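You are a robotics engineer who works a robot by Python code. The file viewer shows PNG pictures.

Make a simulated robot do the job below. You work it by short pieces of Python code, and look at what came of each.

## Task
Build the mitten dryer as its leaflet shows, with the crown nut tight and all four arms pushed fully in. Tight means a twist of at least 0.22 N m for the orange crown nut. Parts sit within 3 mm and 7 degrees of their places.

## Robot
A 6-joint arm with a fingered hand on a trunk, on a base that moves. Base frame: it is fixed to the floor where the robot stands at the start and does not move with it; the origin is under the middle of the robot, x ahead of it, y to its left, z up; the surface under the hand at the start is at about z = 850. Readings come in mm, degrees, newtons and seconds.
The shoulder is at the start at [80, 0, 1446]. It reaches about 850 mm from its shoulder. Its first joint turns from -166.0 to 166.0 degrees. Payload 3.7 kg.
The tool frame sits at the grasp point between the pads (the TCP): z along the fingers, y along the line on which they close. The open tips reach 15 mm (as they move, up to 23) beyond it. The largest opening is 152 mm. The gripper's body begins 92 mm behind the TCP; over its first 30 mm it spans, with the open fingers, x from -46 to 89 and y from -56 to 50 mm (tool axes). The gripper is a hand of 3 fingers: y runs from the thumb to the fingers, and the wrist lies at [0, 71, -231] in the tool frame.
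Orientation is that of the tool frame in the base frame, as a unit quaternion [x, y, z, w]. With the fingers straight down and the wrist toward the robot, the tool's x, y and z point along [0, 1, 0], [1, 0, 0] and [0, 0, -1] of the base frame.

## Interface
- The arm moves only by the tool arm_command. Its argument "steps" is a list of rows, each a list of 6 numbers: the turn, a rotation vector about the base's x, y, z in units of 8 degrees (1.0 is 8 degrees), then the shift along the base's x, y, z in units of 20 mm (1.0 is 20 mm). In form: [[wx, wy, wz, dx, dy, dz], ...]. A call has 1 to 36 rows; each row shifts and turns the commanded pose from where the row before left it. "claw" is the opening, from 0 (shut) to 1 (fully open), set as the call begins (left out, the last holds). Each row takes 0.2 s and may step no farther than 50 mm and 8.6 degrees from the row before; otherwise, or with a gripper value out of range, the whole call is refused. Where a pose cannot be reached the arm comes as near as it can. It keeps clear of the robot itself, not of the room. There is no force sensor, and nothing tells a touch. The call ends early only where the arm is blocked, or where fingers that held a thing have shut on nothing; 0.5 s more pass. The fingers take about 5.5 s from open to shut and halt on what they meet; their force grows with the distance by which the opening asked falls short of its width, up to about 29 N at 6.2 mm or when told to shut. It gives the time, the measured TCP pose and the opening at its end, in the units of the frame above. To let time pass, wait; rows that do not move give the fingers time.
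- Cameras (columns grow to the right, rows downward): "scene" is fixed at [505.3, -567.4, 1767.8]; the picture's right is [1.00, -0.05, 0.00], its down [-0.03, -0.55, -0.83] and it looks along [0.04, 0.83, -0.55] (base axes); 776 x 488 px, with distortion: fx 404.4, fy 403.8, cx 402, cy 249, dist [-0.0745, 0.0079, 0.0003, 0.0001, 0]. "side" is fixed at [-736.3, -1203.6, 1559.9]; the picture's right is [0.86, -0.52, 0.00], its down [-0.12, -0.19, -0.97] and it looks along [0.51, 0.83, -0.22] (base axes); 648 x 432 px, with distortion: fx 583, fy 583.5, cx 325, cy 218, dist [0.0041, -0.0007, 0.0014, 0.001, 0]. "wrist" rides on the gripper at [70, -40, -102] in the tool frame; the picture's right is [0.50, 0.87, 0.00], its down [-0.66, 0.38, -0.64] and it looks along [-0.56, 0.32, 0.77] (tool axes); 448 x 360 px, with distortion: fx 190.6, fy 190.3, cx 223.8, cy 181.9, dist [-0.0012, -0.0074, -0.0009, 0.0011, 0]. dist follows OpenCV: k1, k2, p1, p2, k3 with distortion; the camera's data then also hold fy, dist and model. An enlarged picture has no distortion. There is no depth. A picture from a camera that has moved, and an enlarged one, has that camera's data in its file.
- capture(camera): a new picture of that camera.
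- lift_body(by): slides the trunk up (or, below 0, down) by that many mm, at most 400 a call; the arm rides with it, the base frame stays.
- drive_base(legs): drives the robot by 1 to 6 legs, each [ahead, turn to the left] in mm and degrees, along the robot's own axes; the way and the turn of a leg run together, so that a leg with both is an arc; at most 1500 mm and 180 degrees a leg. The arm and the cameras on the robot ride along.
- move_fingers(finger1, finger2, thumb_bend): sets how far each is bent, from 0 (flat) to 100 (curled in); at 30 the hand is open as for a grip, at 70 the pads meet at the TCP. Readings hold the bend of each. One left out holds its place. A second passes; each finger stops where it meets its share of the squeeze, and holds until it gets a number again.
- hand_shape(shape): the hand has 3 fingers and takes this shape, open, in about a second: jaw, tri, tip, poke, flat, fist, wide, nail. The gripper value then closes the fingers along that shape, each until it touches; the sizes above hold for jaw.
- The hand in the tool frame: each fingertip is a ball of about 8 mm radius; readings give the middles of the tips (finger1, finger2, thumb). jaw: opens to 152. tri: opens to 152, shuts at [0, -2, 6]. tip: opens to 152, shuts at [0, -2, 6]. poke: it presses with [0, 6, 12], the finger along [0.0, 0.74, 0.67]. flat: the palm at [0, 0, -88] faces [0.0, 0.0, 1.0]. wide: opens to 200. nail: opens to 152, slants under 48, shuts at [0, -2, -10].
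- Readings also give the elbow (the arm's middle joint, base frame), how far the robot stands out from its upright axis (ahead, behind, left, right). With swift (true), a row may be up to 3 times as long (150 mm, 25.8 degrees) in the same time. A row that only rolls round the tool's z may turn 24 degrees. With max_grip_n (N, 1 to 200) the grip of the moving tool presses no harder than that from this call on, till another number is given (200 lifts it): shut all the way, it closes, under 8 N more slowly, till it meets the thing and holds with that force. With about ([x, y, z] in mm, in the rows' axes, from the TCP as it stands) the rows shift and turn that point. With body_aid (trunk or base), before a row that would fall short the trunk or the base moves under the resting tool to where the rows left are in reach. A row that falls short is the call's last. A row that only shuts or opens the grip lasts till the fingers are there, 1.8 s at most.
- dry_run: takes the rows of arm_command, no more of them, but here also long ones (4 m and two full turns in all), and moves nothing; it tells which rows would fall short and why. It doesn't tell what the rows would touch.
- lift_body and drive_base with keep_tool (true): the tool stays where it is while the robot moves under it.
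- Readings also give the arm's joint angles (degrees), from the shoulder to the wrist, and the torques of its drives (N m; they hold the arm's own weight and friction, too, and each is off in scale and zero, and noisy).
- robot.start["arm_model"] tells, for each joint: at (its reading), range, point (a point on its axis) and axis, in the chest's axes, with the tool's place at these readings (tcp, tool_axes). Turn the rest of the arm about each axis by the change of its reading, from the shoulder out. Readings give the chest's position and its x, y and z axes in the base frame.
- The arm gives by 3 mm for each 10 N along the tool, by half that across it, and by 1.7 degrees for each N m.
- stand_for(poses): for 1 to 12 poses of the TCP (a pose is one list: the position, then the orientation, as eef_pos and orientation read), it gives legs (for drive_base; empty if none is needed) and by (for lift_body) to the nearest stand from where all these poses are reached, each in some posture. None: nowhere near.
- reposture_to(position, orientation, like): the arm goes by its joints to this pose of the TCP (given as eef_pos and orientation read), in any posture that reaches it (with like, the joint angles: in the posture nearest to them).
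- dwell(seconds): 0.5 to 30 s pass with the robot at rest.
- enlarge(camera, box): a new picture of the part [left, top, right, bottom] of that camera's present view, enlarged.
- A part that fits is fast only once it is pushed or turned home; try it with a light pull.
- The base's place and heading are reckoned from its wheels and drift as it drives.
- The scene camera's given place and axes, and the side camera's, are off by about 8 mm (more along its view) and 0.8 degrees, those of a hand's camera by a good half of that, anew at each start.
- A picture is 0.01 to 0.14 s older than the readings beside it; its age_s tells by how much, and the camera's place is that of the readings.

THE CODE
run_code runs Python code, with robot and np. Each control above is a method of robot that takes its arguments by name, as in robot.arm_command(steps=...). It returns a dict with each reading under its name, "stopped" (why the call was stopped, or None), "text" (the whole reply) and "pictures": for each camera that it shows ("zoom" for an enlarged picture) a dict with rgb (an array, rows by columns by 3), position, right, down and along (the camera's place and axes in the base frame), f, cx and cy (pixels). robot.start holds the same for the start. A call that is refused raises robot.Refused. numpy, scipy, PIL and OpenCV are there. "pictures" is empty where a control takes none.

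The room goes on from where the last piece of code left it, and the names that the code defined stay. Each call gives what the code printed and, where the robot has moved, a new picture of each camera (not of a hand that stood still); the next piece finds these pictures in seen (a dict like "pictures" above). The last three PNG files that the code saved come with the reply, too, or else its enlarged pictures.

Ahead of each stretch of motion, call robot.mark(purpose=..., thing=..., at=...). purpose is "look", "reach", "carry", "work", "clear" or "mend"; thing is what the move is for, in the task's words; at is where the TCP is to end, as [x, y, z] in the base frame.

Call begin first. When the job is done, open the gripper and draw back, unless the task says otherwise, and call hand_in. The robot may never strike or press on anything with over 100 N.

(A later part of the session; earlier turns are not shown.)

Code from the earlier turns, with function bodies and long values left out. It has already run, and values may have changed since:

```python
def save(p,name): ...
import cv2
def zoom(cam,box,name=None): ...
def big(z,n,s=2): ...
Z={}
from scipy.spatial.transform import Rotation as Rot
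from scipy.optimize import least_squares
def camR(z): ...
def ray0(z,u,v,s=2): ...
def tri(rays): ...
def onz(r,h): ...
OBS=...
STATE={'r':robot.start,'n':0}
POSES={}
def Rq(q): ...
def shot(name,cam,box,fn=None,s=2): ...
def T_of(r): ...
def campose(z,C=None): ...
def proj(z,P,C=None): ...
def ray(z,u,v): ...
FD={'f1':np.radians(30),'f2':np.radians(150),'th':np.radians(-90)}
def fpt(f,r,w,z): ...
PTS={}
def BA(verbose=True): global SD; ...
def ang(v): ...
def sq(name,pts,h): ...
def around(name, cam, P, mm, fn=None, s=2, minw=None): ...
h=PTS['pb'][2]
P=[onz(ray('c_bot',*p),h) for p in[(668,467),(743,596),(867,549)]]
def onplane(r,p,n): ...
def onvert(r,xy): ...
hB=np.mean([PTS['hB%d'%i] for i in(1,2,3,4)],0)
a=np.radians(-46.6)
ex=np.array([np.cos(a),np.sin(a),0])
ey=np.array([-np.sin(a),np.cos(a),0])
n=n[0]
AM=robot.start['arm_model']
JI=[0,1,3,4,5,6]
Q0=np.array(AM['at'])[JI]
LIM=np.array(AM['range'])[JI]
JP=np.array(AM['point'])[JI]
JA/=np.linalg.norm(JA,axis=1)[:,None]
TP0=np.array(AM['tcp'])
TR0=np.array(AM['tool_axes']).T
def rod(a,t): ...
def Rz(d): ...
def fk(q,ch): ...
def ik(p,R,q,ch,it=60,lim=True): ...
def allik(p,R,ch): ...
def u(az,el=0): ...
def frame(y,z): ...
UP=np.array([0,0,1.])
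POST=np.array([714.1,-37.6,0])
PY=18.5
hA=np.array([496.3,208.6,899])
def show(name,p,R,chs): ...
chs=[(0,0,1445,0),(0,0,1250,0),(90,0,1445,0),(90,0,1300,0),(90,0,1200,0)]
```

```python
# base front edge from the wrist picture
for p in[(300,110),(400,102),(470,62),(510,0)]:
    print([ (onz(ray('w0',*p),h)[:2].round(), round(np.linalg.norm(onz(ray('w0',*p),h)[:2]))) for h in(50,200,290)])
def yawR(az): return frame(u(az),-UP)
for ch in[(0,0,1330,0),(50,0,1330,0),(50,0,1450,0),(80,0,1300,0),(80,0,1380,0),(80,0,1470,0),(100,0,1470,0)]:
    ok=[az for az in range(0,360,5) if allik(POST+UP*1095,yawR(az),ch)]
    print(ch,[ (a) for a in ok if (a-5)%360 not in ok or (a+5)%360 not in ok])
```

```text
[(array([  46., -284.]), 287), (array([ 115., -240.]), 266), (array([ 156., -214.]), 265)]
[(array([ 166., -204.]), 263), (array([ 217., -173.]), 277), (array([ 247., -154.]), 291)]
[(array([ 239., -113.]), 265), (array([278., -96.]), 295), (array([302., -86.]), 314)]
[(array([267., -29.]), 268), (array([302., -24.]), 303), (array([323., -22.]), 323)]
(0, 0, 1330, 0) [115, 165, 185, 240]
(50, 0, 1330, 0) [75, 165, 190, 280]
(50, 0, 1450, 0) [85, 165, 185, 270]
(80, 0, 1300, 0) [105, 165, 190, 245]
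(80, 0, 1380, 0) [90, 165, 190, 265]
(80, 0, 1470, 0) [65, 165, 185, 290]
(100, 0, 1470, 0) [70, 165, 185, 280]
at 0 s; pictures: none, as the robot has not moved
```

```python
AD=u(291.3)   # tip -> knob
ARM={'b1':(np.array([355.0,442.5,867.5]),200),'r1':(np.array([402.1,460.4,867.5]),145),'b2':(np.array([449.2,478.4,867.5]),200),'r2':(np.array([496.2,496.4,867.5]),145)}
def armR(A,phi,sg=1):
    d=u(A,45); z=np.cos(np.radians(phi))*u(A,-45)+np.sin(np.radians(phi))*u(A+90); x=d*sg
    return np.array([x,np.cross(z,x),z]).T
for ch in[(60,0,1300,0)]:
    for k,(t,L) in ARM.items(): show('pick '+k,t+AD*80+UP*4,yawR(201.3),[ch]); show('pick rev '+k,t+AD*80+UP*4,yawR(21.3),[ch])
    for A,zt in((108.5,945),(288.5,945),(18.5,1061),(198.5,1061)):
        for phi in range(-120,121,30):
            p=POST+UP*(zt-3.5)+u(A)*45+u(A,45)*60
            s=allik(p,armR(A,phi),ch)
            if s: print(A,phi,[np.round(q).astype(int).tolist() for q in s],'elbow',fk(s[0],ch)[2][2].round(),'wrist',fk(s[0],ch)[2][4].round())
    for az in(69.5,159.5,249.5):
        for t in(0,20,50):
            for sg in (1,-1):
                R=frame(u(az+90*sg),-u(az,90-t)); show('spacer az%d t%d y%d'%(az,t,(az+90*sg)%360),np.array([589,260,900])+R@np.array([0,12,-6]),R,[ch])
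    for t in(0,20,50):
        for sg in (1,-1):
            R=frame(u(133.4+90*sg),-u(133.4,90-t)); show('hubB t%d sg%d'%(t,sg),np.array([694,244,882])+R@np.array([0,19,-6]),R,[ch])
            R=frame(u(198.5+90*sg),-u(198.5,90-t)); show('   put t%d sg%d'%(t,sg),POST+UP*1110+R@np.array([0,19,-6]),R,[ch])
```

```text
pick b1 (60, 0, 1300, 0) [[-62, 19, 103, -25, -90, -146]]
pick rev b1 (60, 0, 1300, 0) []
pick r1 (60, 0, 1300, 0) [[-58, 25, 93, -23, -85, -148]]
pick rev r1 (60, 0, 1300, 0) []
pick b2 (60, 0, 1300, 0) [[-54, 32, 81, -21, -79, -149]]
pick rev b2 (60, 0, 1300, 0) []
pick r2 (60, 0, 1300, 0) [[-51, 40, 66, -20, -71, -150]]
pick rev r2 (60, 0, 1300, 0) []
108.5 -120 [[-1, 2, 92, 65, -27, -20], [-1, 2, 92, -115, 27, 160]] elbow [188.   1. 960.] wrist [451.   7. 946.]
108.5 -90 [[12, 10, 101, 54, -77, -5]] elbow [233. -20. 971.] wrist [ 484.  -75. 1034.]
108.5 -60 [[16, 30, 87, 54, -113, -2]] elbow [ 331.  -56. 1021.] wrist [ 570. -125. 1109.]
288.5 0 [[-1, 38, 81, -21, -65, 145]] elbow [ 377.    6. 1052.] wrist [ 623.   12. 1147.]
288.5 30 [[9, 22, 99, 18, -47, 117], [9, 22, 99, -162, 47, -63]] elbow [298. -26. 997.] wrist [ 538.  -66. 1100.]
288.5 60 [[23, 18, 88, 86, -49, 59], [23, 18, 88, -94, 49, -121]] elbow [267. -55. 986.] wrist [ 507. -159. 1022.]
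288.5 90 [[31, 35, 39, 119, -89, 19]] elbow [ 332. -116. 1041.] wrist [ 539. -241.  934.]
18.5 -90 [[-20, 57, 41, -56, -69, 120]] elbow [ 428.  104. 1145.] wrist [ 676.  193. 1150.]
18.5 -60 [[-12, 46, 82, -16, -82, 88]] elbow [ 405.   58. 1090.] wrist [ 626.  106. 1225.]
18.5 -30 [[1, 48, 89, 24, -96, 77]] elbow [ 418.   -7. 1099.] wrist [ 622.  -11. 1266.]
18.5 0 [[14, 57, 68, 58, -102, 66]] elbow [ 436.  -73. 1143.] wrist [ 665. -129. 1263.]
198.5 30 [[-14, 58, 55, -81, -105, -157]] elbow [ 438.   76. 1148.] wrist [ 685.  139. 1216.]
198.5 60 [[-21, 37, 80, -94, -82, -162]] elbow [ 360.   82. 1050.] wrist [ 593.  170. 1138.]
198.5 90 [[-20, 18, 93, -109, -55, -151]] elbow [270.  48. 986.] wrist [ 511.  137. 1050.]
198.5 120 [[-9, 4, 96, -157, -35, -103], [-9, 4, 96, 23, 35, 77]] elbow [200.  10. 962.] wrist [461.  51. 975.]
spacer az69 t0 y159 (60, 0, 1300, 0) [[-38, 35, 84, -33, -94, -132]]
spacer az69 t0 y339 (60, 0, 1300, 0) []
spacer az69 t20 y159 (60, 0, 1300, 0) [[-42, 48, 54, -44, -96, -132]]
spacer az69 t20 y339 (60, 0, 1300, 0) []
spacer az69 t50 y159 (60, 0, 1300, 0) []
spacer az69 t50 y339 (60, 0, 1300, 0) []
spacer az159 t0 y249 (60, 0, 1300, 0) [[-23, 33, 88, 28, -90, 142]]
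spacer az159 t0 y69 (60, 0, 1300, 0) []
spacer az159 t20 y249 (60, 0, 1300, 0) [[-31, 24, 101, 11, -82, 137]]
spacer az159 t20 y69 (60, 0, 1300, 0) []
spacer az159 t50 y249 (60, 0, 1300, 0) [[-44, 11, 104, -18, -57, 137]]
spacer az159 t50 y69 (60, 0, 1300, 0) []
spacer az249 t0 y339 (60, 0, 1300, 0) []
spacer az249 t0 y159 (60, 0, 1300, 0) [[-38, 35, 84, -33, -94, -132]]
spacer az249 t20 y339 (60, 0, 1300, 0) []
spacer az249 t20 y159 (60, 0, 1300, 0) [[-32, 24, 101, -20, -85, -126]]
spacer az249 t50 y339 (60, 0, 1300, 0) [[-8, 31, 73, 63, -114, 31]]
spacer az249 t50 y159 (60, 0, 1300, 0) [[-21, 8, 109, 1, -56, -119]]
hubB t0 sg1 (60, 0, 1300, 0) [[-20, 44, 63, 16, -70, 157]]
   put t0 sg1 (60, 0, 1300, 0) []
hubB t0 sg-1 (60, 0, 1300, 0) []
   put t0 sg-1 (60, 0, 1300, 0) [[-5, 67, 64, -43, -113, -127]]
hubB t20 sg1 (60, 0, 1300, 0) [[-29, 38, 71, -6, -65, 159]]
   put t20 sg1 (60, 0, 1300, 0) []
hubB t20 sg-1 (60, 0, 1300, 0) []
   put t20 sg-1 (60, 0, 1300, 0) [[-3, 55, 93, -36, -112, -123]]
hubB t50 sg1 (60, 0, 1300, 0) [[-41, 33, 64, -44, -53, 171], [-41, 33, 64, 136, 53, -9]]
   put t50 sg1 (60, 0, 1300, 0) [[23, 46, 93, 69, -111, 74]]
hubB t50 sg-1 (60, 0, 1300, 0) []
   put t50 sg-1 (60, 0, 1300, 0) [[2, 36, 118, -24, -96, -106]]
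at 0 s; pictures: none, as the robot has not moved
```

```python
from scipy.interpolate import CubicSpline, PchipInterpolator
from scipy.spatial.transform import RotationSpline
LOG=[]
def upd(r,quiet=False):
    STATE['r']=r; STATE['n']+=1; POSES[STATE['n']]=r; LOG.append({k:v for k,v in r.items() if k not in('pictures',)})
    if not quiet: print('#%d'%STATE['n'],{k:r.get(k) for k in('stopped','time_s','eef_pos','orientation','width','bend','fingertips','joint angles','joint torques','chest position')})
    return r
def cur(): return T_of(STATE['r'])
def curq(): return np.array(STATE['r']['joint angles'])[JI]
def curch():
    r=STATE['r']; return (*r['chest position'],ang(r['chest axes'][0]))
def bez(way,start=None,vmm=35,vdeg=7.5,blend=0.5,ease=True):
    """polyline through poses with rounded corners -> list of poses, one per row"""
    W=[start or cur()]+list(way); Ps=[np.array(w[0],float) for w in W]; Rs=[Rot.from_matrix(w[1]) for w in W]
    def mix(a,b,t): return (a[0]+(b[0]-a[0])*t, Rot.from_rotvec((b[1]*a[1].inv()).as_rotvec()*t)*a[1])
    K=list(zip(Ps,Rs)); D=[K[0]]; last=K[0]
    for i in range(1,len(K)):
        if i<len(K)-1:
            bl=W[i][2] if len(W[i])>2 else blend
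            a=mix(K[i],K[i-1],bl); b=mix(K[i],K[i+1],bl)
            D+=[mix(last,a,t) for t in np.linspace(0,1,21)[1:]]
            D+=[mix(mix(a,K[i],t),mix(K[i],b,t),t) for t in np.linspace(0,1,31)[1:]]; last=b
        else: D+=[mix(last,K[i],t) for t in np.linspace(0,1,21)[1:]]
    s=np.r_[0,np.cumsum([max(np.linalg.norm(D[i+1][0]-D[i][0])/vmm,np.degrees((D[i+1][1]*D[i][1].inv()).magnitude())/vdeg)+1e-9 for i in range(len(D)-1)])]
    n=max(1,int(np.ceil(s[-1]-1e-4)))
    while True:
        w=np.ones(n)
        if ease:
            for j,f in enumerate((.4,.75)):
                if j<n: w[j]=min(w[j],f); w[-1-j]=min(w[-1-j],f)
        if w.sum()>=s[-1]-1e-4: break
        n+=1
    out=[]
    for t in np.cumsum(w)/w.sum()*s[-1]:
        i=min(np.searchsorted(s,t)-1,len(D)-2); m=mix(D[i],D[i+1],np.clip((t-s[i])/(s[i+1]-s[i]),0,1)); out.append((m[0],m[1].as_matrix()))
    return [(Ps[0],W[0][1])]+out
def rows(path):
    return [np.r_[np.degrees(Rot.from_matrix(b[1]@a[1].T).as_rotvec())/8,(b[0]-a[0])/20].tolist() for a,b in zip(path[:-1],path[1:])]
def sim(path,q=None,ch=None,every=3):
    q=curq() if q is None else q; ch=ch or curch(); worst=0
    for i,(p,R) in enumerate(path):
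        qn,e=ik(p,R,q,ch); dq=np.abs(qn-q).max(); q=qn; worst=max(worst,e)
        if every and (i%every==0 or i==len(path)-1 or e>2): pts=fk(q,ch)[2]; print(i,p.round(),q.round(),'e%.1f dq%.0f'%(e,dq),'elb',pts[2].round(),'wr',pts[4].round())
    return q,worst
def dry(path):
    r=robot.dry_run(steps=rows(path)); print('dry:',r['text'][:600])
def run(path,quiet=False,**kw):
    rs=rows(path)
    for i in range(0,len(rs),36):
        r=upd(robot.arm_command(steps=rs[i:i+36],**kw),quiet); kw={k:v for k,v in kw.items() if k=='body_aid'}
        if r['stopped']: print('STOPPED',r['text'][:800]); break
    p,R=cur(); 
    if not quiet: print('  off by',p-path[-1][0],np.degrees(Rot.from_matrix(R@path[-1][1].T).as_rotvec()))
    return r
RA=frame(u(245),-u(155,35)); GA=np.array([496.3,208.6,882]); pA=GA+RA@np.array([0,19,-6])
hov=pA+UP*60+u(155)*10
path=bez([(np.array([505,-15,955]),frame(u(305),-u(200,68))),(hov,RA)]); print(len(path)); sim(path,every=2); dry(path)
```

```text
20
0 [533. -72. 922.] [   8.   50.   25.   -6. -115.   -8.] e0.0 dq1 elb [ 362.  -39. 1254.] wr [ 603.  -72. 1153.]
1 [531. -70. 924.] [   8.   47.   32.   -3. -115.   -7.] e16.0 dq7 elb [ 352.  -40. 1240.] wr [ 599.  -76. 1156.]
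2 [529. -64. 927.] [   9.   44.   41.    1. -115.   -2.] e39.9 dq9 elb [ 336.  -42. 1221.] wr [ 590.  -83. 1161.]
3 [526. -58. 931.] [  10.   39.   51.    8. -115.    5.] e60.4 dq10 elb [ 319.  -44. 1203.] wr [ 576.  -91. 1169.]
4 [522. -51. 935.] [  12.   36.   59.   14. -115.   12.] e71.1 dq8 elb [ 302.  -46. 1188.] wr [ 561.  -99. 1174.]
5 [519. -44. 939.] [  13.   32.   66.   21. -115.   20.] e72.9 dq8 elb [ 286.  -47. 1175.] wr [ 543. -105. 1177.]
6 [516. -36. 942.] [  13.   29.   73.   27. -115.   28.] e66.1 dq8 elb [ 268.  -45. 1162.] wr [ 524. -107. 1178.]
7 [512. -26. 945.] [  14.   25.   79.   33. -115.   36.] e50.9 dq8 elb [ 249.  -42. 1149.] wr [ 504. -104. 1176.]
8 [509. -13. 948.] [  13.   20.   85.   37. -115.   43.] e28.4 dq7 elb [ 227.  -35. 1137.] wr [ 482.  -96. 1174.]
10 [502.  17. 951.] [  11.   11.   97.   42. -109.   55.] e0.0 dq7 elb [ 179.  -19. 1117.] wr [ 434.  -66. 1166.]
12 [495.  55. 951.] [  3.   2. 106.  41. -91.  65.] e0.0 dq10 elb [ 126.   -3. 1105.] wr [ 385.  -18. 1153.]
14 [489. 100. 950.] [-10.  -5. 110.  32. -66.  79.] e0.0 dq13 elb [  82.    0. 1102.] wr [ 340.   47. 1133.]
16 [482. 147. 948.] [-29.  -7. 106.   7. -43. 108.] e0.0 dq18 elb [  72.   -4. 1102.] wr [ 303.  124. 1107.]
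18 [476. 188. 946.] [-45.  -3.  97. -32. -37. 151.] e0.0 dq19 elb [  91.   11. 1102.] wr [ 278.  196. 1083.]
19 [475. 198. 945.] [-48.  -2.  94. -41. -38. 161.] e0.0 dq10 elb [  97.   19. 1103.] wr [ 274.  213. 1078.]
dry: would fall short: row 1, 2, 3, 4, 5, 6, 7, 8, 9, 10, 11, 12, 13, 14, 15, 16, 17, 18, 19 (row 1: joint 5 at its end (1 is at the shoulder); short by 3.0 mm and 2.0 degrees; another posture of the arm reaches the last pose; with body_aid the robot looks for a place from which the rows are in reach)
fingertips at the last pose, as now bent (base frame): [[499.0, 140.0, 1002.0], [423.0, 176.0, 883.0], [515.0, 272.0, 942.0]]
at 0 s; pictures: scene, wrist, side
```

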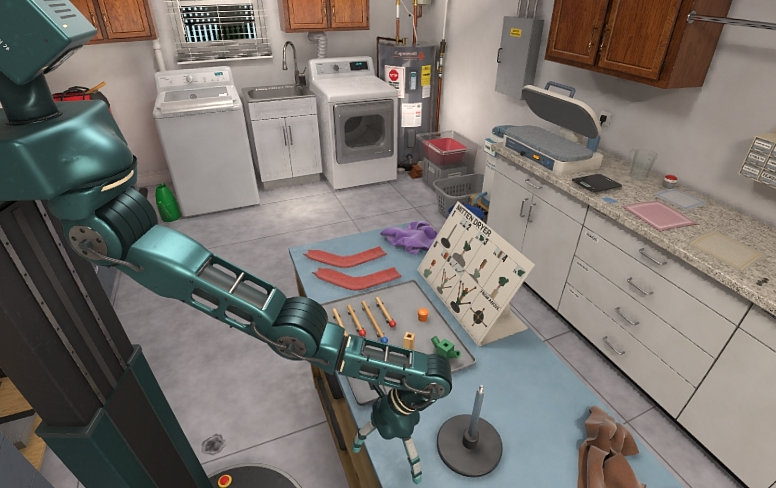

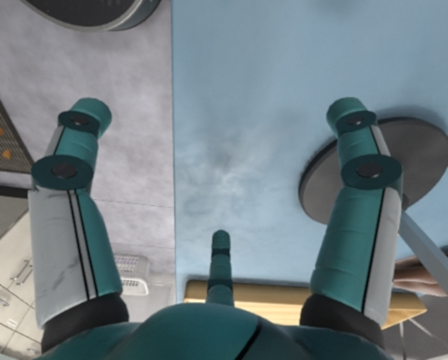

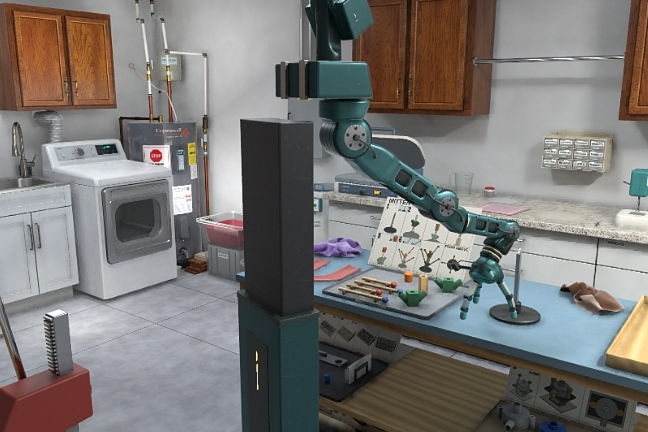

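```python
from scipy.spatial import cKDTree
def cyl(a,b,r,st=3):
    a=np.array(a,float);b=np.array(b,float);L=np.linalg.norm(b-a);d=(b-a)/L;e1=np.cross(d,[.3,.5,.81]);e1/=np.linalg.norm(e1);e2=np.cross(d,e1);out=[]
    ring=lambda c,r:[c+r*(np.cos(t)*e1+np.sin(t)*e2) for t in np.linspace(0,2*np.pi,max(4,int(2*np.pi*r/st)),endpoint=False)]
    for s in np.linspace(0,L,max(2,int(L/st)+1)): out+=ring(a+d*s,r)
    for rr in np.arange(0.1,r,st): out+=ring(a,rr)+ring(b,rr)
    return np.array(out)
def box(c,w,z0,z1,az,st=3):
    g=np.linspace(-w/2,w/2,int(w/st)+1); zz=np.linspace(z0,z1,int((z1-z0)/st)+1)
    P=np.array([(x,y,z) for x in g for y in g for z in zz if max(abs(x),abs(y))>w/2-.01 or z in(zz[0],zz[-1])])
    return P@Rz(az).T+[c[0],c[1],0]
def hubpts(c,zt,az):
    c0=np.array([c[0],c[1],zt-3.5]); return np.vstack([box(c,36,zt-46,zt,az)]+[cyl(c0+u(a)*45,c0+u(a)*45-u(a,45)*40,10.5) for a in(az,az+180)])
def armpts(t,d,L): return np.vstack([cyl(t,t+d*(L-20),6),cyl(t+d*(L-20),t+d*L,11)])
g=np.linspace(0,1,70)
SC={'hubA':hubpts(hA,899,155),'hubB':hubpts([693.8,244.3],899,133.4),'spacer':box([589,259.8],26,853,923,69.5),'nut':cyl([644,402.5,853],[644,402.5,893],17),
 'post':np.vstack([box(POST,12,899,1058,PY),cyl(POST+UP*1058,POST+UP*1075,4),cyl(POST+UP*862,POST+UP*899,17),cyl(POST+UP*850,POST+UP*863,78,5)]),
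 'leaf':np.array([np.array([802,280,850])+a*np.array([-152,393,0])+b*np.array([137,52,265]) for a in g for b in g]),
 'table':np.array([np.array([507,-128,853])+u(111)*a+u(21)*b for a in np.arange(-400,900,6) for b in np.arange(0,620,6)])}
for k,(t,L) in ARM.items(): SC[k]=armpts(t,AD,L)
KD={}
def setsc(k,P):
    if P is None: SC.pop(k,None);KD.pop(k,None)
    else: SC[k]=P;KD[k]=cKDTree(P)
for k in list(SC): setsc(k,SC[k])
def finger2d(r):
    M=np.array([40,-98.]); l1=np.linalg.norm(np.array([68,-49.])-M); l2=35.2; tip=np.array([r,6.]); D=tip+np.array([-4.6*(r-20)/64,-22])
    d=np.linalg.norm(D-M); e=(D-M)/d; a=min(l1,(l1**2-l2**2+d*d)/(2*d)); h=np.sqrt(max(0,l1**2-a*a)); return M,M+a*e+h*np.array([e[1],-e[0]]),D,tip
def handsph(rs):
    S=[]
    for f,r in zip(('f1','f2','th'),rs):
        K=finger2d(r)
        for a,b in zip(K[:-1],K[1:]):
            for t in np.linspace(0,1,6)[1:]: q=a+(b-a)*t; S.append((f,fpt(f,q[0],0,q[1]),8 if b is K[3] else 10.5))
    S+=[('body',np.array([0,0,-128.]),44)]+[('body',fpt(f,36,0,-108),22) for f in FD]+[('body',-fpt(f,26,0,108),20) for f in FD]+[('cam',np.array([75,-43,-110.]),20),('cam',np.array([55,-32,-115.]),9),('flange',np.array([0,22,-172.]),42),('wrist',np.array([0,55,-190.]),35)]
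    return S
def clear(path,rs,q=None,ch=None,skip=(),thr=25,held=None):
    q=curq() if q is None else q; ch=ch or curch(); H=handsph(rs)+([('held',p,0) for p in held] if held is not None else []); best={}
    for i,(p,R) in enumerate(path):
        q,e=ik(p,R,q,ch); J=fk(q,ch)[2]
        S=[(n,p+R@c,r) for n,c,r in H]+[('fore',J[3]+(J[4]-J[3])*t,48) for t in np.linspace(0,1,6)]+[('elbow',J[2],70)]
        C=np.array([s[1] for s in S]); rr=np.array([s[2] for s in S])
        for k in KD:
            if k in skip: continue
            d=KD[k].query(C)[0]-rr; j=d.argmin()
            if d[j]<best.get(k,(1e9,))[0]: best[k]=(round(float(d[j]),1),S[j][0],i)
    print('clear:',{k:v for k,v in best.items() if v[0]<thr})
def jway(qs,ch=None,n=8):
    ch=ch or curch(); out=[]
    for a,b in zip(qs[:-1],qs[1:]):
        for t in np.linspace(0,1,n+1)[1:]: out.append(fk(a+(b-a)*t,ch)[:2])
    return out
hov=pA+UP*65+u(155)*5
qh,e=ik(hov,RA,[-48,-2,94,-41,-38,161],curch()); print(qh,e)
w=jway([curq(),qh]); w[-1]=(hov,RA)
path=bez(w); print(len(path)); sim(path,every=2); clear(path,(84,84,84)); dry(path)
clear(bez([(pA,RA)],start=(hov,RA),vmm=10),(24,24,50),q=qh)
RP=frame(u(PY+180),-u(PY+90,35)); pP=lambda z:POST+UP*z+RP@np.array([0,19,-6])
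pp=bez([(pP(928),RP)],start=(pP(1115),RP),vmm=10); sim(pp,q=[-15,40,108,-33,-94,138],ch=(60,0,1320,0),every=6); clear(pp,(24,24,50),q=[-15,40,108,-33,-94,138],ch=(60,0,1320,0),thr=60)
```

```text
[-46.78  -1.34  94.61 -39.17 -38.71 158.83] 0.0005485309408687992
26
0 [533. -72. 922.] [   8.   50.   25.   -6. -115.   -8.] e0.0 dq1 elb [ 362.  -39. 1254.] wr [ 603.  -72. 1153.]
2 [545. -72. 913.] [   6.   46.   33.   -7. -114.   -1.] e0.0 dq5 elb [ 348.  -26. 1232.] wr [ 597.  -50. 1148.]
4 [565. -68. 901.] [   1.   42.   38.   -9. -107.   12.] e0.0 dq7 elb [ 333.   -5. 1214.] wr [ 585.  -10. 1134.]
6 [582. -59. 898.] [  -4.   38.   43.  -12. -101.   26.] e0.0 dq7 elb [ 316.   14. 1196.] wr [ 568.   30. 1121.]
8 [593. -45. 901.] [ -8.  34.  49. -15. -94.  41.] e0.0 dq7 elb [ 295.   31. 1180.] wr [ 547.   67. 1110.]
10 [597. -25. 909.] [-13.  29.  54. -18. -87.  55.] e0.0 dq7 elb [ 272.   44. 1164.] wr [ 522.  101. 1100.]
12 [594.  -1. 918.] [-18.  25.  60. -21. -80.  70.] e0.0 dq7 elb [ 247.   53. 1150.] wr [ 492.  132. 1091.]
14 [584.  26. 926.] [-23.  21.  65. -23. -73.  85.] e0.0 dq7 elb [ 221.   59. 1138.] wr [ 460.  158. 1085.]
16 [569.  56. 932.] [-27.  16.  71. -26. -66.  99.] e0.0 dq7 elb [ 194.   59. 1127.] wr [ 425.  179. 1081.]
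18 [550.  87. 936.] [-32.  12.  77. -29. -59. 114.] e0.0 dq7 elb [ 168.   55. 1118.] wr [ 389.  194. 1079.]
20 [530. 120. 940.] [-37.   7.  83. -32. -52. 128.] e0.0 dq7 elb [ 142.   47. 1111.] wr [ 352.  205. 1079.]
22 [506. 156. 944.] [-42.   3.  89. -34. -46. 142.] e0.0 dq7 elb [ 119.   35. 1106.] wr [ 316.  210. 1082.]
24 [484. 188. 949.] [-46.  -1.  94. -38. -40. 155.] e0.0 dq6 elb [ 101.   22. 1103.] wr [ 285.  211. 1083.]
25 [479. 196. 950.] [-47.  -1.  95. -39. -39. 159.] e0.0 dq4 elb [  98.   19. 1103.] wr [ 278.  211. 1083.]
clear: {'hubA': (4.2, 'th', 20), 'post': (16.1, 'f1', 5), 'table': (-7.8, 'th', 10)}
dry: every row is in reach
fingertips at the last pose, as now bent (base frame): [[504.0, 138.0, 1007.0], [428.0, 173.0, 888.0], [519.0, 270.0, 948.0]]
clear: {'hubA': (0.4, 'th', 8), 'table': (4.5, 'f2', 9)}
0 [ 695.  -39. 1118.] [-15.  39.  99. -37. -83. 140.] e0.0 dq11 elb [ 375.   65. 1078.] wr [ 567.  118. 1251.]
6 [ 695.  -39. 1069.] [-15.  34.  96. -37. -77. 145.] e0.0 dq1 elb [ 353.   59. 1058.] wr [ 567.  118. 1201.]
12 [ 695.  -39. 1010.] [-15.  30.  91. -39. -69. 152.] e0.0 dq1 elb [ 333.   53. 1041.] wr [ 567.  118. 1143.]
18 [695. -39. 952.] [-15.  27.  83. -43. -60. 160.] e0.0 dq2 elb [ 318.   49. 1031.] wr [ 567.  118. 1084.]
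21 [695. -39. 931.] [-15.  26.  79. -45. -58. 163.] e0.0 dq1 elb [ 315.   48. 1029.] wr [ 567.  118. 1064.]
clear: {'post': (12.2, 'f2', 21), 'table': (50.1, 'f2', 21)}
at 0 s; pictures: scene, wrist, side
```

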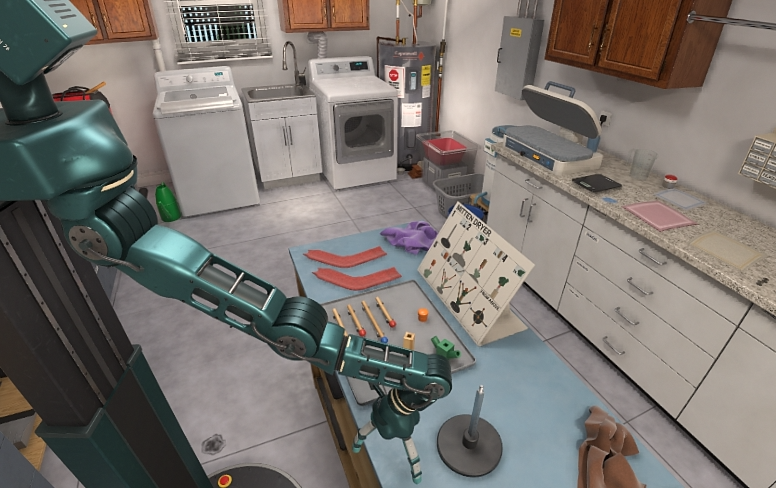

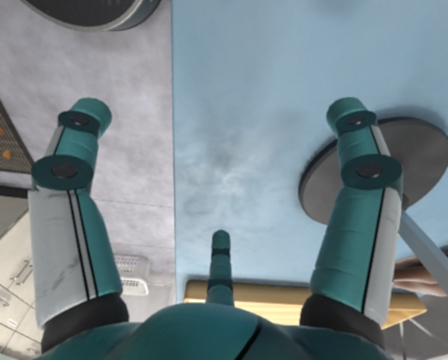

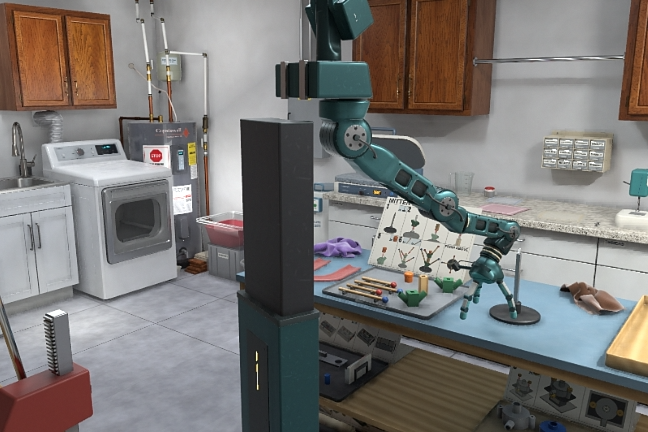

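```python
GA=np.array([496.3,208.6,883]); pA=GA+RA@np.array([0,20,-6]); hov=pA+UP*65+u(155)*5
qh,e=ik(hov,RA,qh,curch()); w=jway([curq(),qh],n=10); p0=cur()[0]
way=[]
for t,(p,R) in zip(np.linspace(0,1,11)[1:],w):
    s=t**1.4; way.append((p0+(hov-p0)*s+UP*28*np.sin(np.pi*t**1.6)+np.array([18,0,0])*np.sin(np.pi*t),R))
way[-1]=(hov,RA)
path=bez(way); print(len(path)); sim(path,every=2); clear(path,(84,84,84),thr=50); clear(path,(55,55,55),thr=50); dry(path)
```

```text
26
0 [533. -72. 922.] [   8.   50.   25.   -6. -115.   -8.] e0.0 dq1 elb [ 362.  -39. 1254.] wr [ 603.  -72. 1153.]
1 [533. -71. 923.] [   7.   46.   35.   -6. -115.   -6.] e18.3 dq10 elb [ 347.  -33. 1233.] wr [ 598.  -63. 1155.]
2 [534. -67. 924.] [   5.   41.   45.   -7. -115.   -2.] e34.1 dq11 elb [ 329.  -22. 1210.] wr [ 587.  -45. 1160.]
3 [536. -63. 925.] [   2.   36.   55.   -9. -115.    5.] e39.2 dq9 elb [ 310.  -10. 1191.] wr [ 573.  -21. 1162.]
4 [537. -57. 927.] [  -0.   33.   62.  -10. -115.   11.] e35.6 dq7 elb [ 293.    1. 1177.] wr [ 557.    3. 1162.]
5 [537. -50. 930.] [  -3.   29.   67.  -11. -115.   18.] e26.2 dq7 elb [ 277.   11. 1165.] wr [ 541.   26. 1160.]
6 [538. -42. 933.] [  -6.   26.   72.  -13. -115.   25.] e12.8 dq7 elb [ 262.   20. 1155.] wr [ 524.   48. 1157.]
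8 [537. -23. 940.] [ -12.   21.   78.  -15. -111.   40.] e0.0 dq7 elb [ 233.   33. 1140.] wr [ 491.   89. 1148.]
10 [535.  -2. 947.] [ -18.   18.   82.  -18. -103.   55.] e0.0 dq8 elb [ 209.   42. 1130.] wr [ 460.  125. 1138.]
12 [532.  21. 955.] [-24.  14.  84. -21. -95.  71.] e0.0 dq8 elb [ 188.   48. 1123.] wr [ 430.  155. 1128.]
14 [526.  47. 961.] [-29.  12.  86. -24. -86.  86.] e0.0 dq8 elb [ 171.   51. 1118.] wr [ 402.  179. 1120.]
16 [519.  74. 966.] [-34.  10.  88. -27. -78. 101.] e0.0 dq7 elb [ 156.   51. 1114.] wr [ 375.  198. 1114.]
18 [511. 102. 967.] [-38.   7.  90. -30. -69. 115.] e0.0 dq7 elb [ 141.   48. 1111.] wr [ 349.  210. 1109.]
20 [501. 132. 965.] [-42.   5.  92. -33. -60. 129.] e0.0 dq7 elb [ 126.   41. 1107.] wr [ 323.  217. 1104.]
22 [490. 162. 959.] [-45.   2.  94. -35. -50. 143.] e0.0 dq7 elb [ 111.   31. 1105.] wr [ 299.  216. 1096.]
24 [481. 189. 953.] [-46.  -1.  95. -38. -41. 155.] e0.0 dq5 elb [ 100.   21. 1103.] wr [ 282.  212. 1087.]
25 [479. 195. 951.] [-47.  -2.  95. -39. -39. 159.] e0.0 dq3 elb [  97.   19. 1103.] wr [ 278.  210. 1084.]
clear: {'hubA': (10.4, 'th', 19), 'spacer': (39.8, 'th', 22), 'table': (17.0, 'th', 11)}
clear: {'hubA': (26.3, 'f2', 25), 'table': (39.9, 'th', 9)}
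dry: would fall short: row 2, 3, 4, 5, 6, 7, 8, 9, 10, 11, 12, 13, 14, 15, 16, 17, 18, 19, 20, 21, 22 (row 2: joint 5 at its end (1 is at the shoulder); short by 3.0 mm and 5.0 degrees; another posture of the arm reaches the last pose; with body_aid the robot looks for a place from which the rows are in reach)
fingertips at the last pose, as now bent (base frame): [[503.0, 137.0, 1008.0], [427.0, 173.0, 889.0], [518.0, 269.0, 949.0]]
at 0 s; pictures: scene, wrist, side
```

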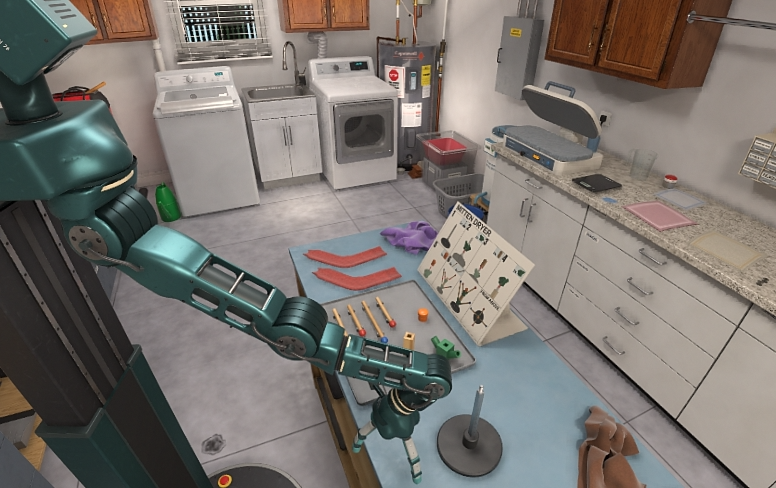

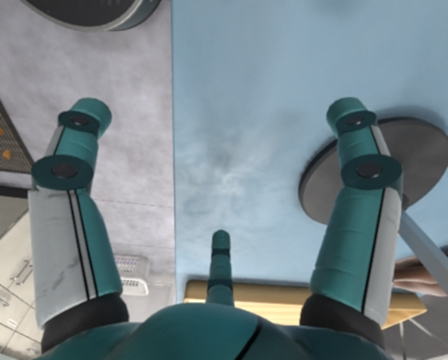

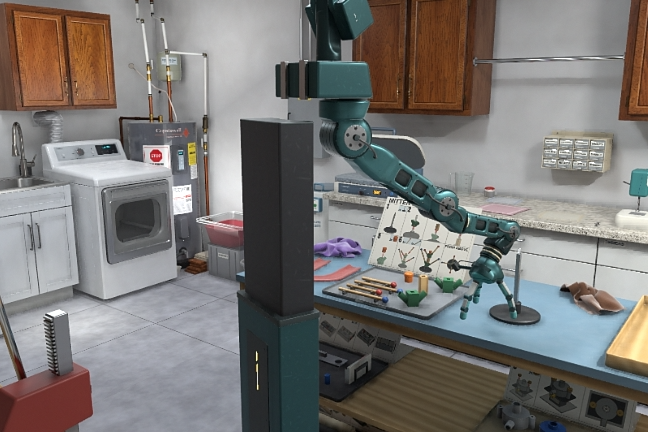

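```python
def plan(qa,qb,rs,ch=None,margin=35,held=None,skip=(),n=14,rs0=None):
    ch=ch or curch(); ts=np.linspace(0,1,n+1); rs0=rs0 or rs
    HS=[]
    for t in ts:
        H=handsph(np.array(rs0)*(1-t)+np.array(rs)*t)+([('held',p,0) for p in held] if held is not None else [])
        HS.append((np.array([h[1] for h in H]),np.r_[[h[2] for h in H],[48]*4,70]))
    def Q(x): return np.array([qa+(qb-qa)*t+x[:6]*np.sin(np.pi*t)+x[6:12]*np.sin(2*np.pi*t)+x[12:]*np.sin(3*np.pi*t) for t in ts])
    allkd=cKDTree(np.vstack([SC[k][::(1 if k in('table','leaf') else 2)] for k in SC if k not in skip]))
    def dist(i,f):
        p,R,J,_=f; C=np.vstack([p+HS[i][0]@R.T,[J[3]+(J[4]-J[3])*t for t in np.linspace(0,1,4)],J[2]])
        return np.minimum(allkd.query(C,distance_upper_bound=130)[0],130)-HS[i][1]
    d0=dist(0,fk(qa,ch)); d1=dist(n,fk(qb,ch))
    def res(x):
        q=Q(x); F=[fk(k,ch) for k in q]; P=np.array([f[0] for f in F]); out=[np.diff(P,axis=0).ravel()/10,np.diff(P,2,axis=0).ravel()/8,np.diff(q,axis=0).ravel()/12]
        out.append(np.degrees(Rot.from_matrix([F[i+1][1]@F[i][1].T for i in range(n)]).as_rotvec()).ravel()/4)
        out.append(np.maximum(0,np.maximum(LIM[:,0]+3-q[1:-1],q[1:-1]-LIM[:,1]+3)).ravel()*2); out.append(np.maximum(0,25-q[1:-1,2]))
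        for i in range(1,n):
            m=np.minimum(margin,np.minimum(d0+i*8,d1+(n-i)*8)); out.append(np.maximum(0,m-dist(i,F[i]))/2)
        return np.concatenate(out)
    s=least_squares(res,np.zeros(18),diff_step=None,max_nfev=25)
    return [fk(k,ch)[:2] for k in Q(s.x)]
def fixends(w,a,b):
    # put the model path's ends onto the wanted poses
    n=len(w)-1; ra=Rot.from_matrix(a[1]@w[0][1].T).as_rotvec(); rb=Rot.from_matrix(b[1]@w[-1][1].T).as_rotvec()
    return [(p+(a[0]-w[0][0])*(1-i/n)+(b[0]-w[-1][0])*i/n,Rot.from_rotvec(ra*(1-i/n)+rb*i/n).as_matrix()@R) for i,(p,R) in enumerate(w)]
import time; t0=time.time()
w=fixends(plan(curq(),qh,(55,55,55),rs0=(84,84,84)),cur(),(hov,RA)); print(time.time()-t0)
path=bez(w[1:]); print(len(path)); sim(path,every=2); clear(path,(84,84,84),thr=50); clear(path,(55,55,55),thr=50); dry(path)
```

```text
3.934776544570923
20
0 [533. -72. 922.] [   8.   50.   25.   -6. -115.   -8.] e0.0 dq1 elb [ 362.  -39. 1254.] wr [ 603.  -72. 1153.]
2 [543. -55. 916.] [   7.   50.   25.    1. -112.    2.] e0.0 dq6 elb [ 361.  -33. 1252.] wr [ 603.  -61. 1150.]
4 [557. -26. 912.] [   5.   47.   31.   11. -110.   18.] e0.0 dq8 elb [ 352.  -24. 1238.] wr [ 599.  -46. 1148.]
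6 [564.   0. 915.] [   4.   40.   46.   21. -111.   35.] e0.0 dq9 elb [ 325.  -17. 1205.] wr [ 583.  -34. 1153.]
8 [559.  28. 927.] [   2.   29.   69.   28. -108.   51.] e0.0 dq11 elb [ 275.   -6. 1163.] wr [ 539.  -13. 1163.]
10 [549.  57. 939.] [ -3.  19.  87.  29. -99.  64.] e0.0 dq8 elb [ 221.    7. 1132.] wr [ 483.   19. 1168.]
12 [540.  82. 951.] [ -9.  11.  98.  25. -86.  77.] e0.0 dq7 elb [ 176.   15. 1116.] wr [ 432.   56. 1164.]
14 [531. 106. 958.] [-17.   5. 103.  16. -69.  91.] e0.0 dq8 elb [ 138.   18. 1107.] wr [ 387.   95. 1151.]
16 [516. 137. 960.] [-29.   0. 102.  -1. -51. 114.] e0.0 dq13 elb [ 111.   17. 1104.] wr [ 341.  143. 1126.]
18 [486. 183. 953.] [-43.  -2.  97. -31. -40. 149.] e0.0 dq17 elb [  98.   17. 1103.] wr [ 290.  199. 1091.]
19 [479. 195. 951.] [-47.  -2.  95. -39. -39. 159.] e0.0 dq9 elb [  97.   19. 1103.] wr [ 278.  210. 1084.]
clear: {'hubA': (20.1, 'th', 13), 'spacer': (36.9, 'th', 17), 'post': (49.1, 'f1', 5), 'table': (27.5, 'f2', 19)}
clear: {'hubA': (26.3, 'f2', 19), 'table': (38.6, 'th', 5)}
dry: every row is in reach
fingertips at the last pose, as now bent (base frame): [[503.0, 137.0, 1009.0], [427.0, 172.0, 889.0], [518.0, 269.0, 949.0]]
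at 0 s; pictures: scene, wrist, side
```

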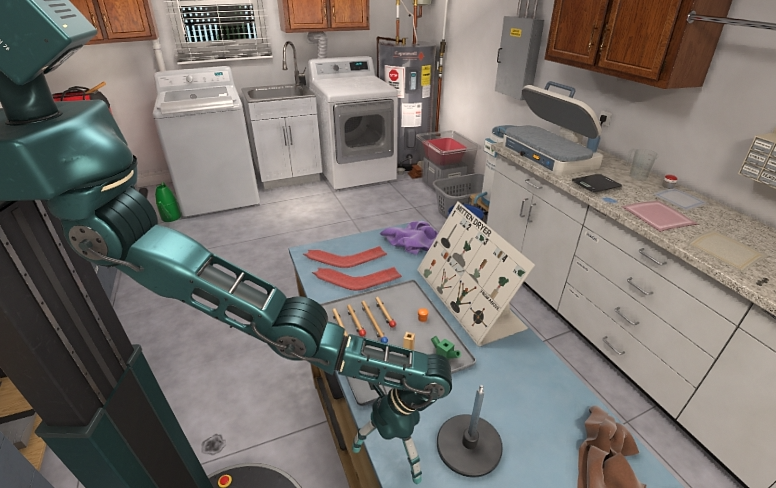

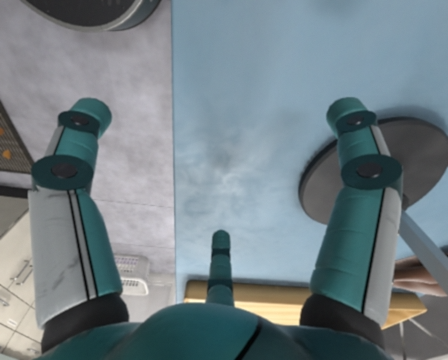

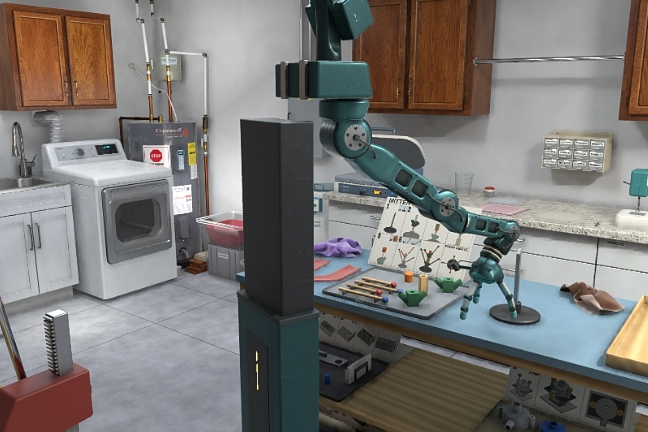

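```python
robot.mark(purpose='reach',thing='lower green hub',at=pA.round(1).tolist())
r=run(path,claw=0.58)
around('c1','scene',hov+[-10,0,-10],260,'a.png'); around('s1','side',hov+[-10,0,-10],300,'b.png'); around('w1','wrist',hA,140,'c.png',3)
```

```text
#1 {'stopped': None, 'time_s': 4.3, 'eef_pos': [480.8, 195.1, 954.3], 'orientation': [0.866, -0.191, 0.451, 0.099], 'width': 87.3, 'bend': [47.0, 47.0, 47.0], 'fingertips': [[44.8, 25.7, 6.1], [-44.3, 26.3, 5.7], [-0.2, -51.7, 5.9]], 'joint angles': [-46.6, -1.5, 0.0, 95.5, -38.2, -39.0, 157.6], 'joint torques': [2.31, 4.53, 1.72, 5.13, -0.38, 0.78, 0.08], 'chest position': [-0.7, -0.3, 1444.7]}
  off by [1.94 0.44 2.86] [ 0.04 -0.03  0.15]
at 4 s; pictures: scene, wrist, side, a.png, b.png, c.png
```

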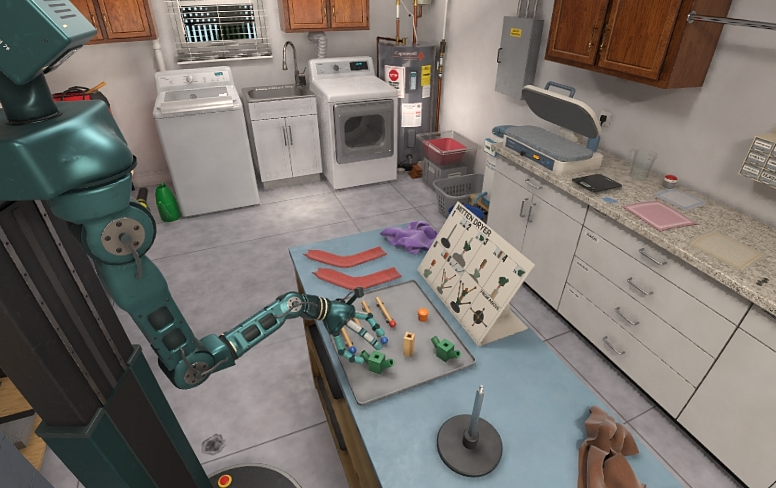

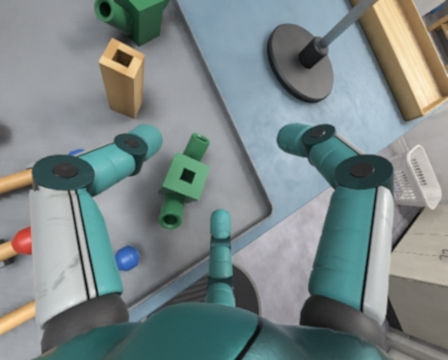

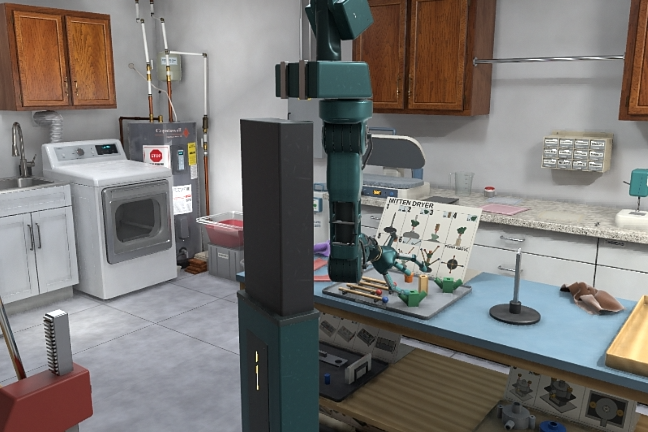

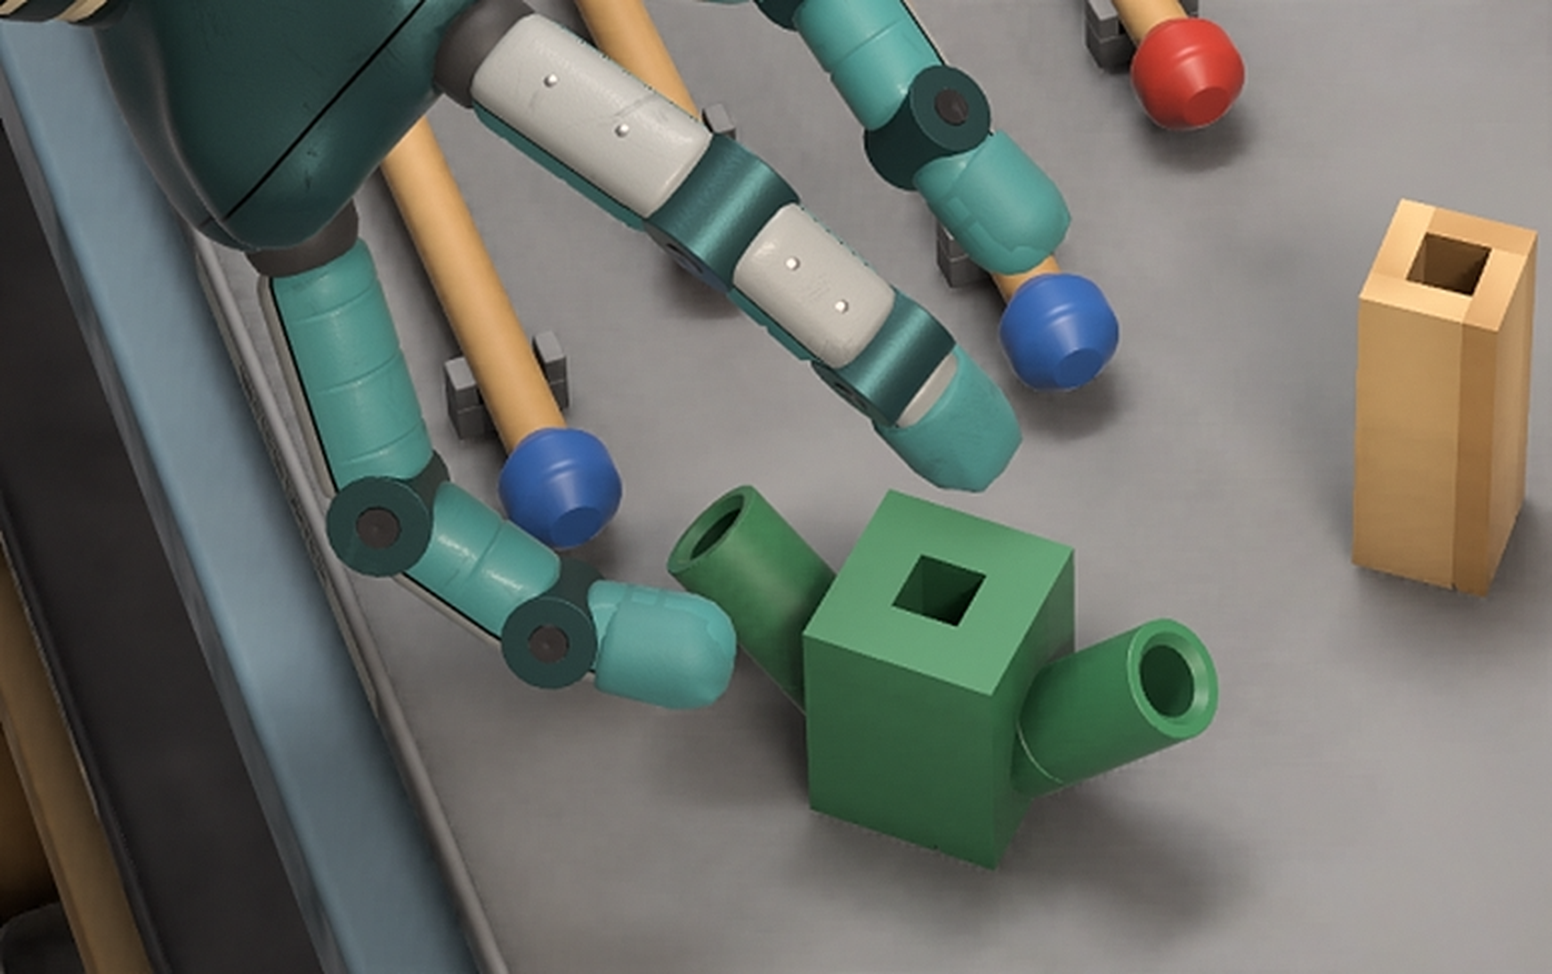

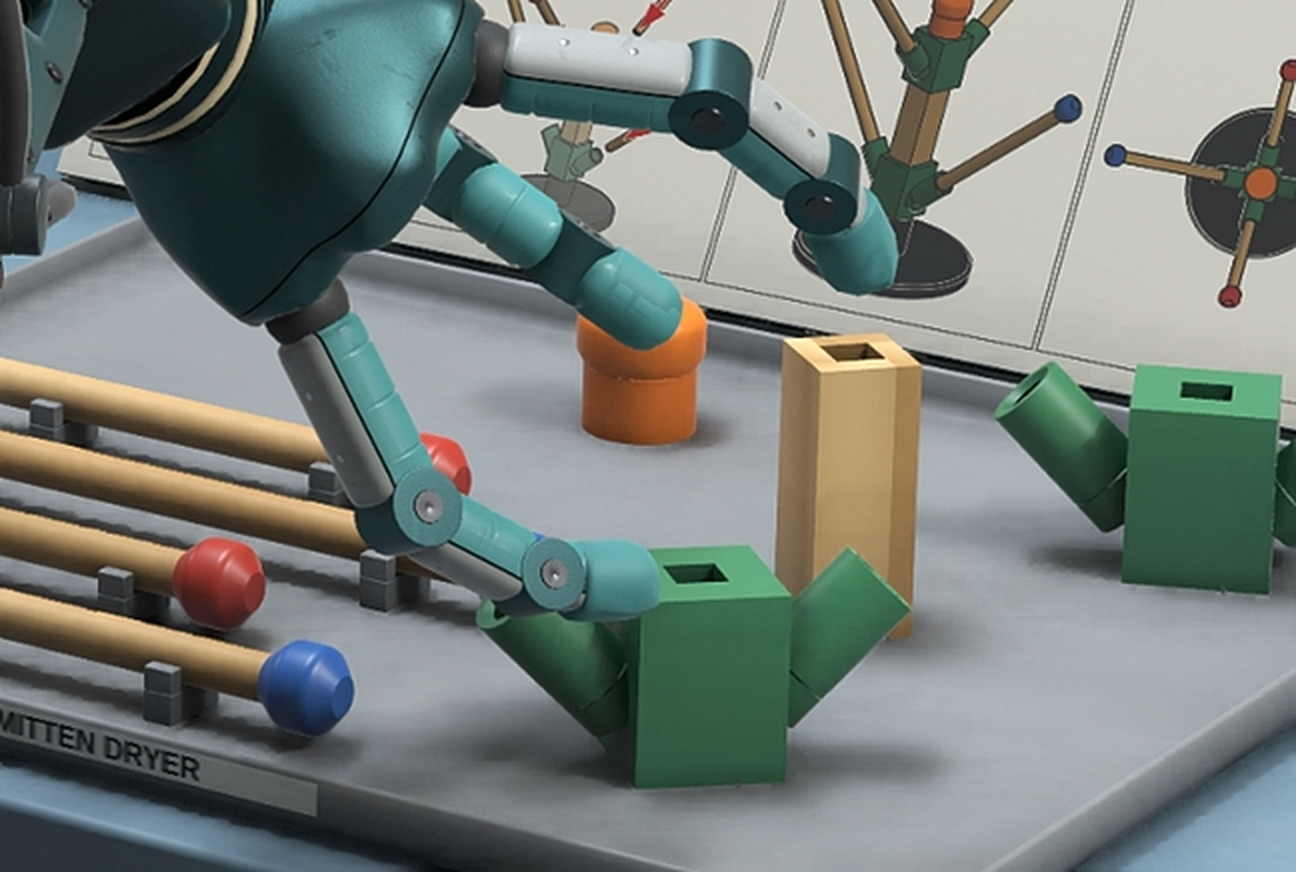

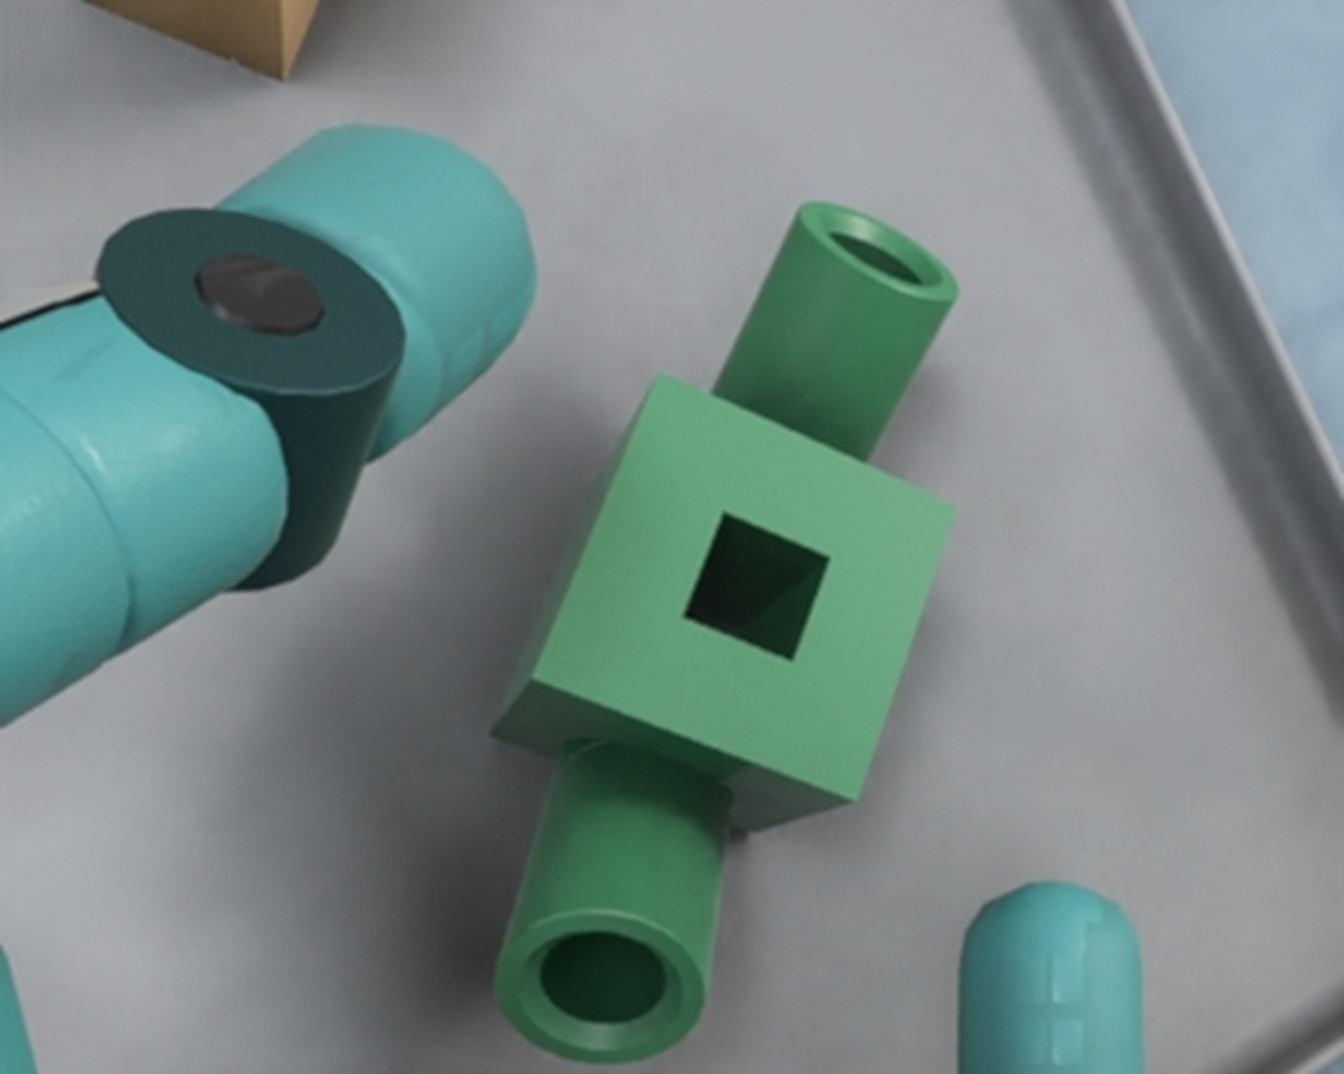

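```python
p,R=cur(); print('wrist cam in tool',R.T@(Z['w1']['position']-p)); print(np.round(R.T@camR(Z['w1']),4).tolist()); print('fk',fk(curq(),curch())[0])
around('w1sp','wrist',[589,260,900],150,'a.png',3); around('w1post','wrist',POST+UP*900,170,'b.png',3); around('w1hB','wrist',[690,244,880],150,'c.png',3)
```

```text
wrist cam in tool [  71.12  -38.88 -104.12]
[[0.5016, -0.662, -0.5569], [0.8651, 0.3838, 0.323], [-0.0001, -0.6438, 0.7652]]
fk [479.39 195.32 953.86]
at 4 s; pictures: a.png, b.png, c.png
```

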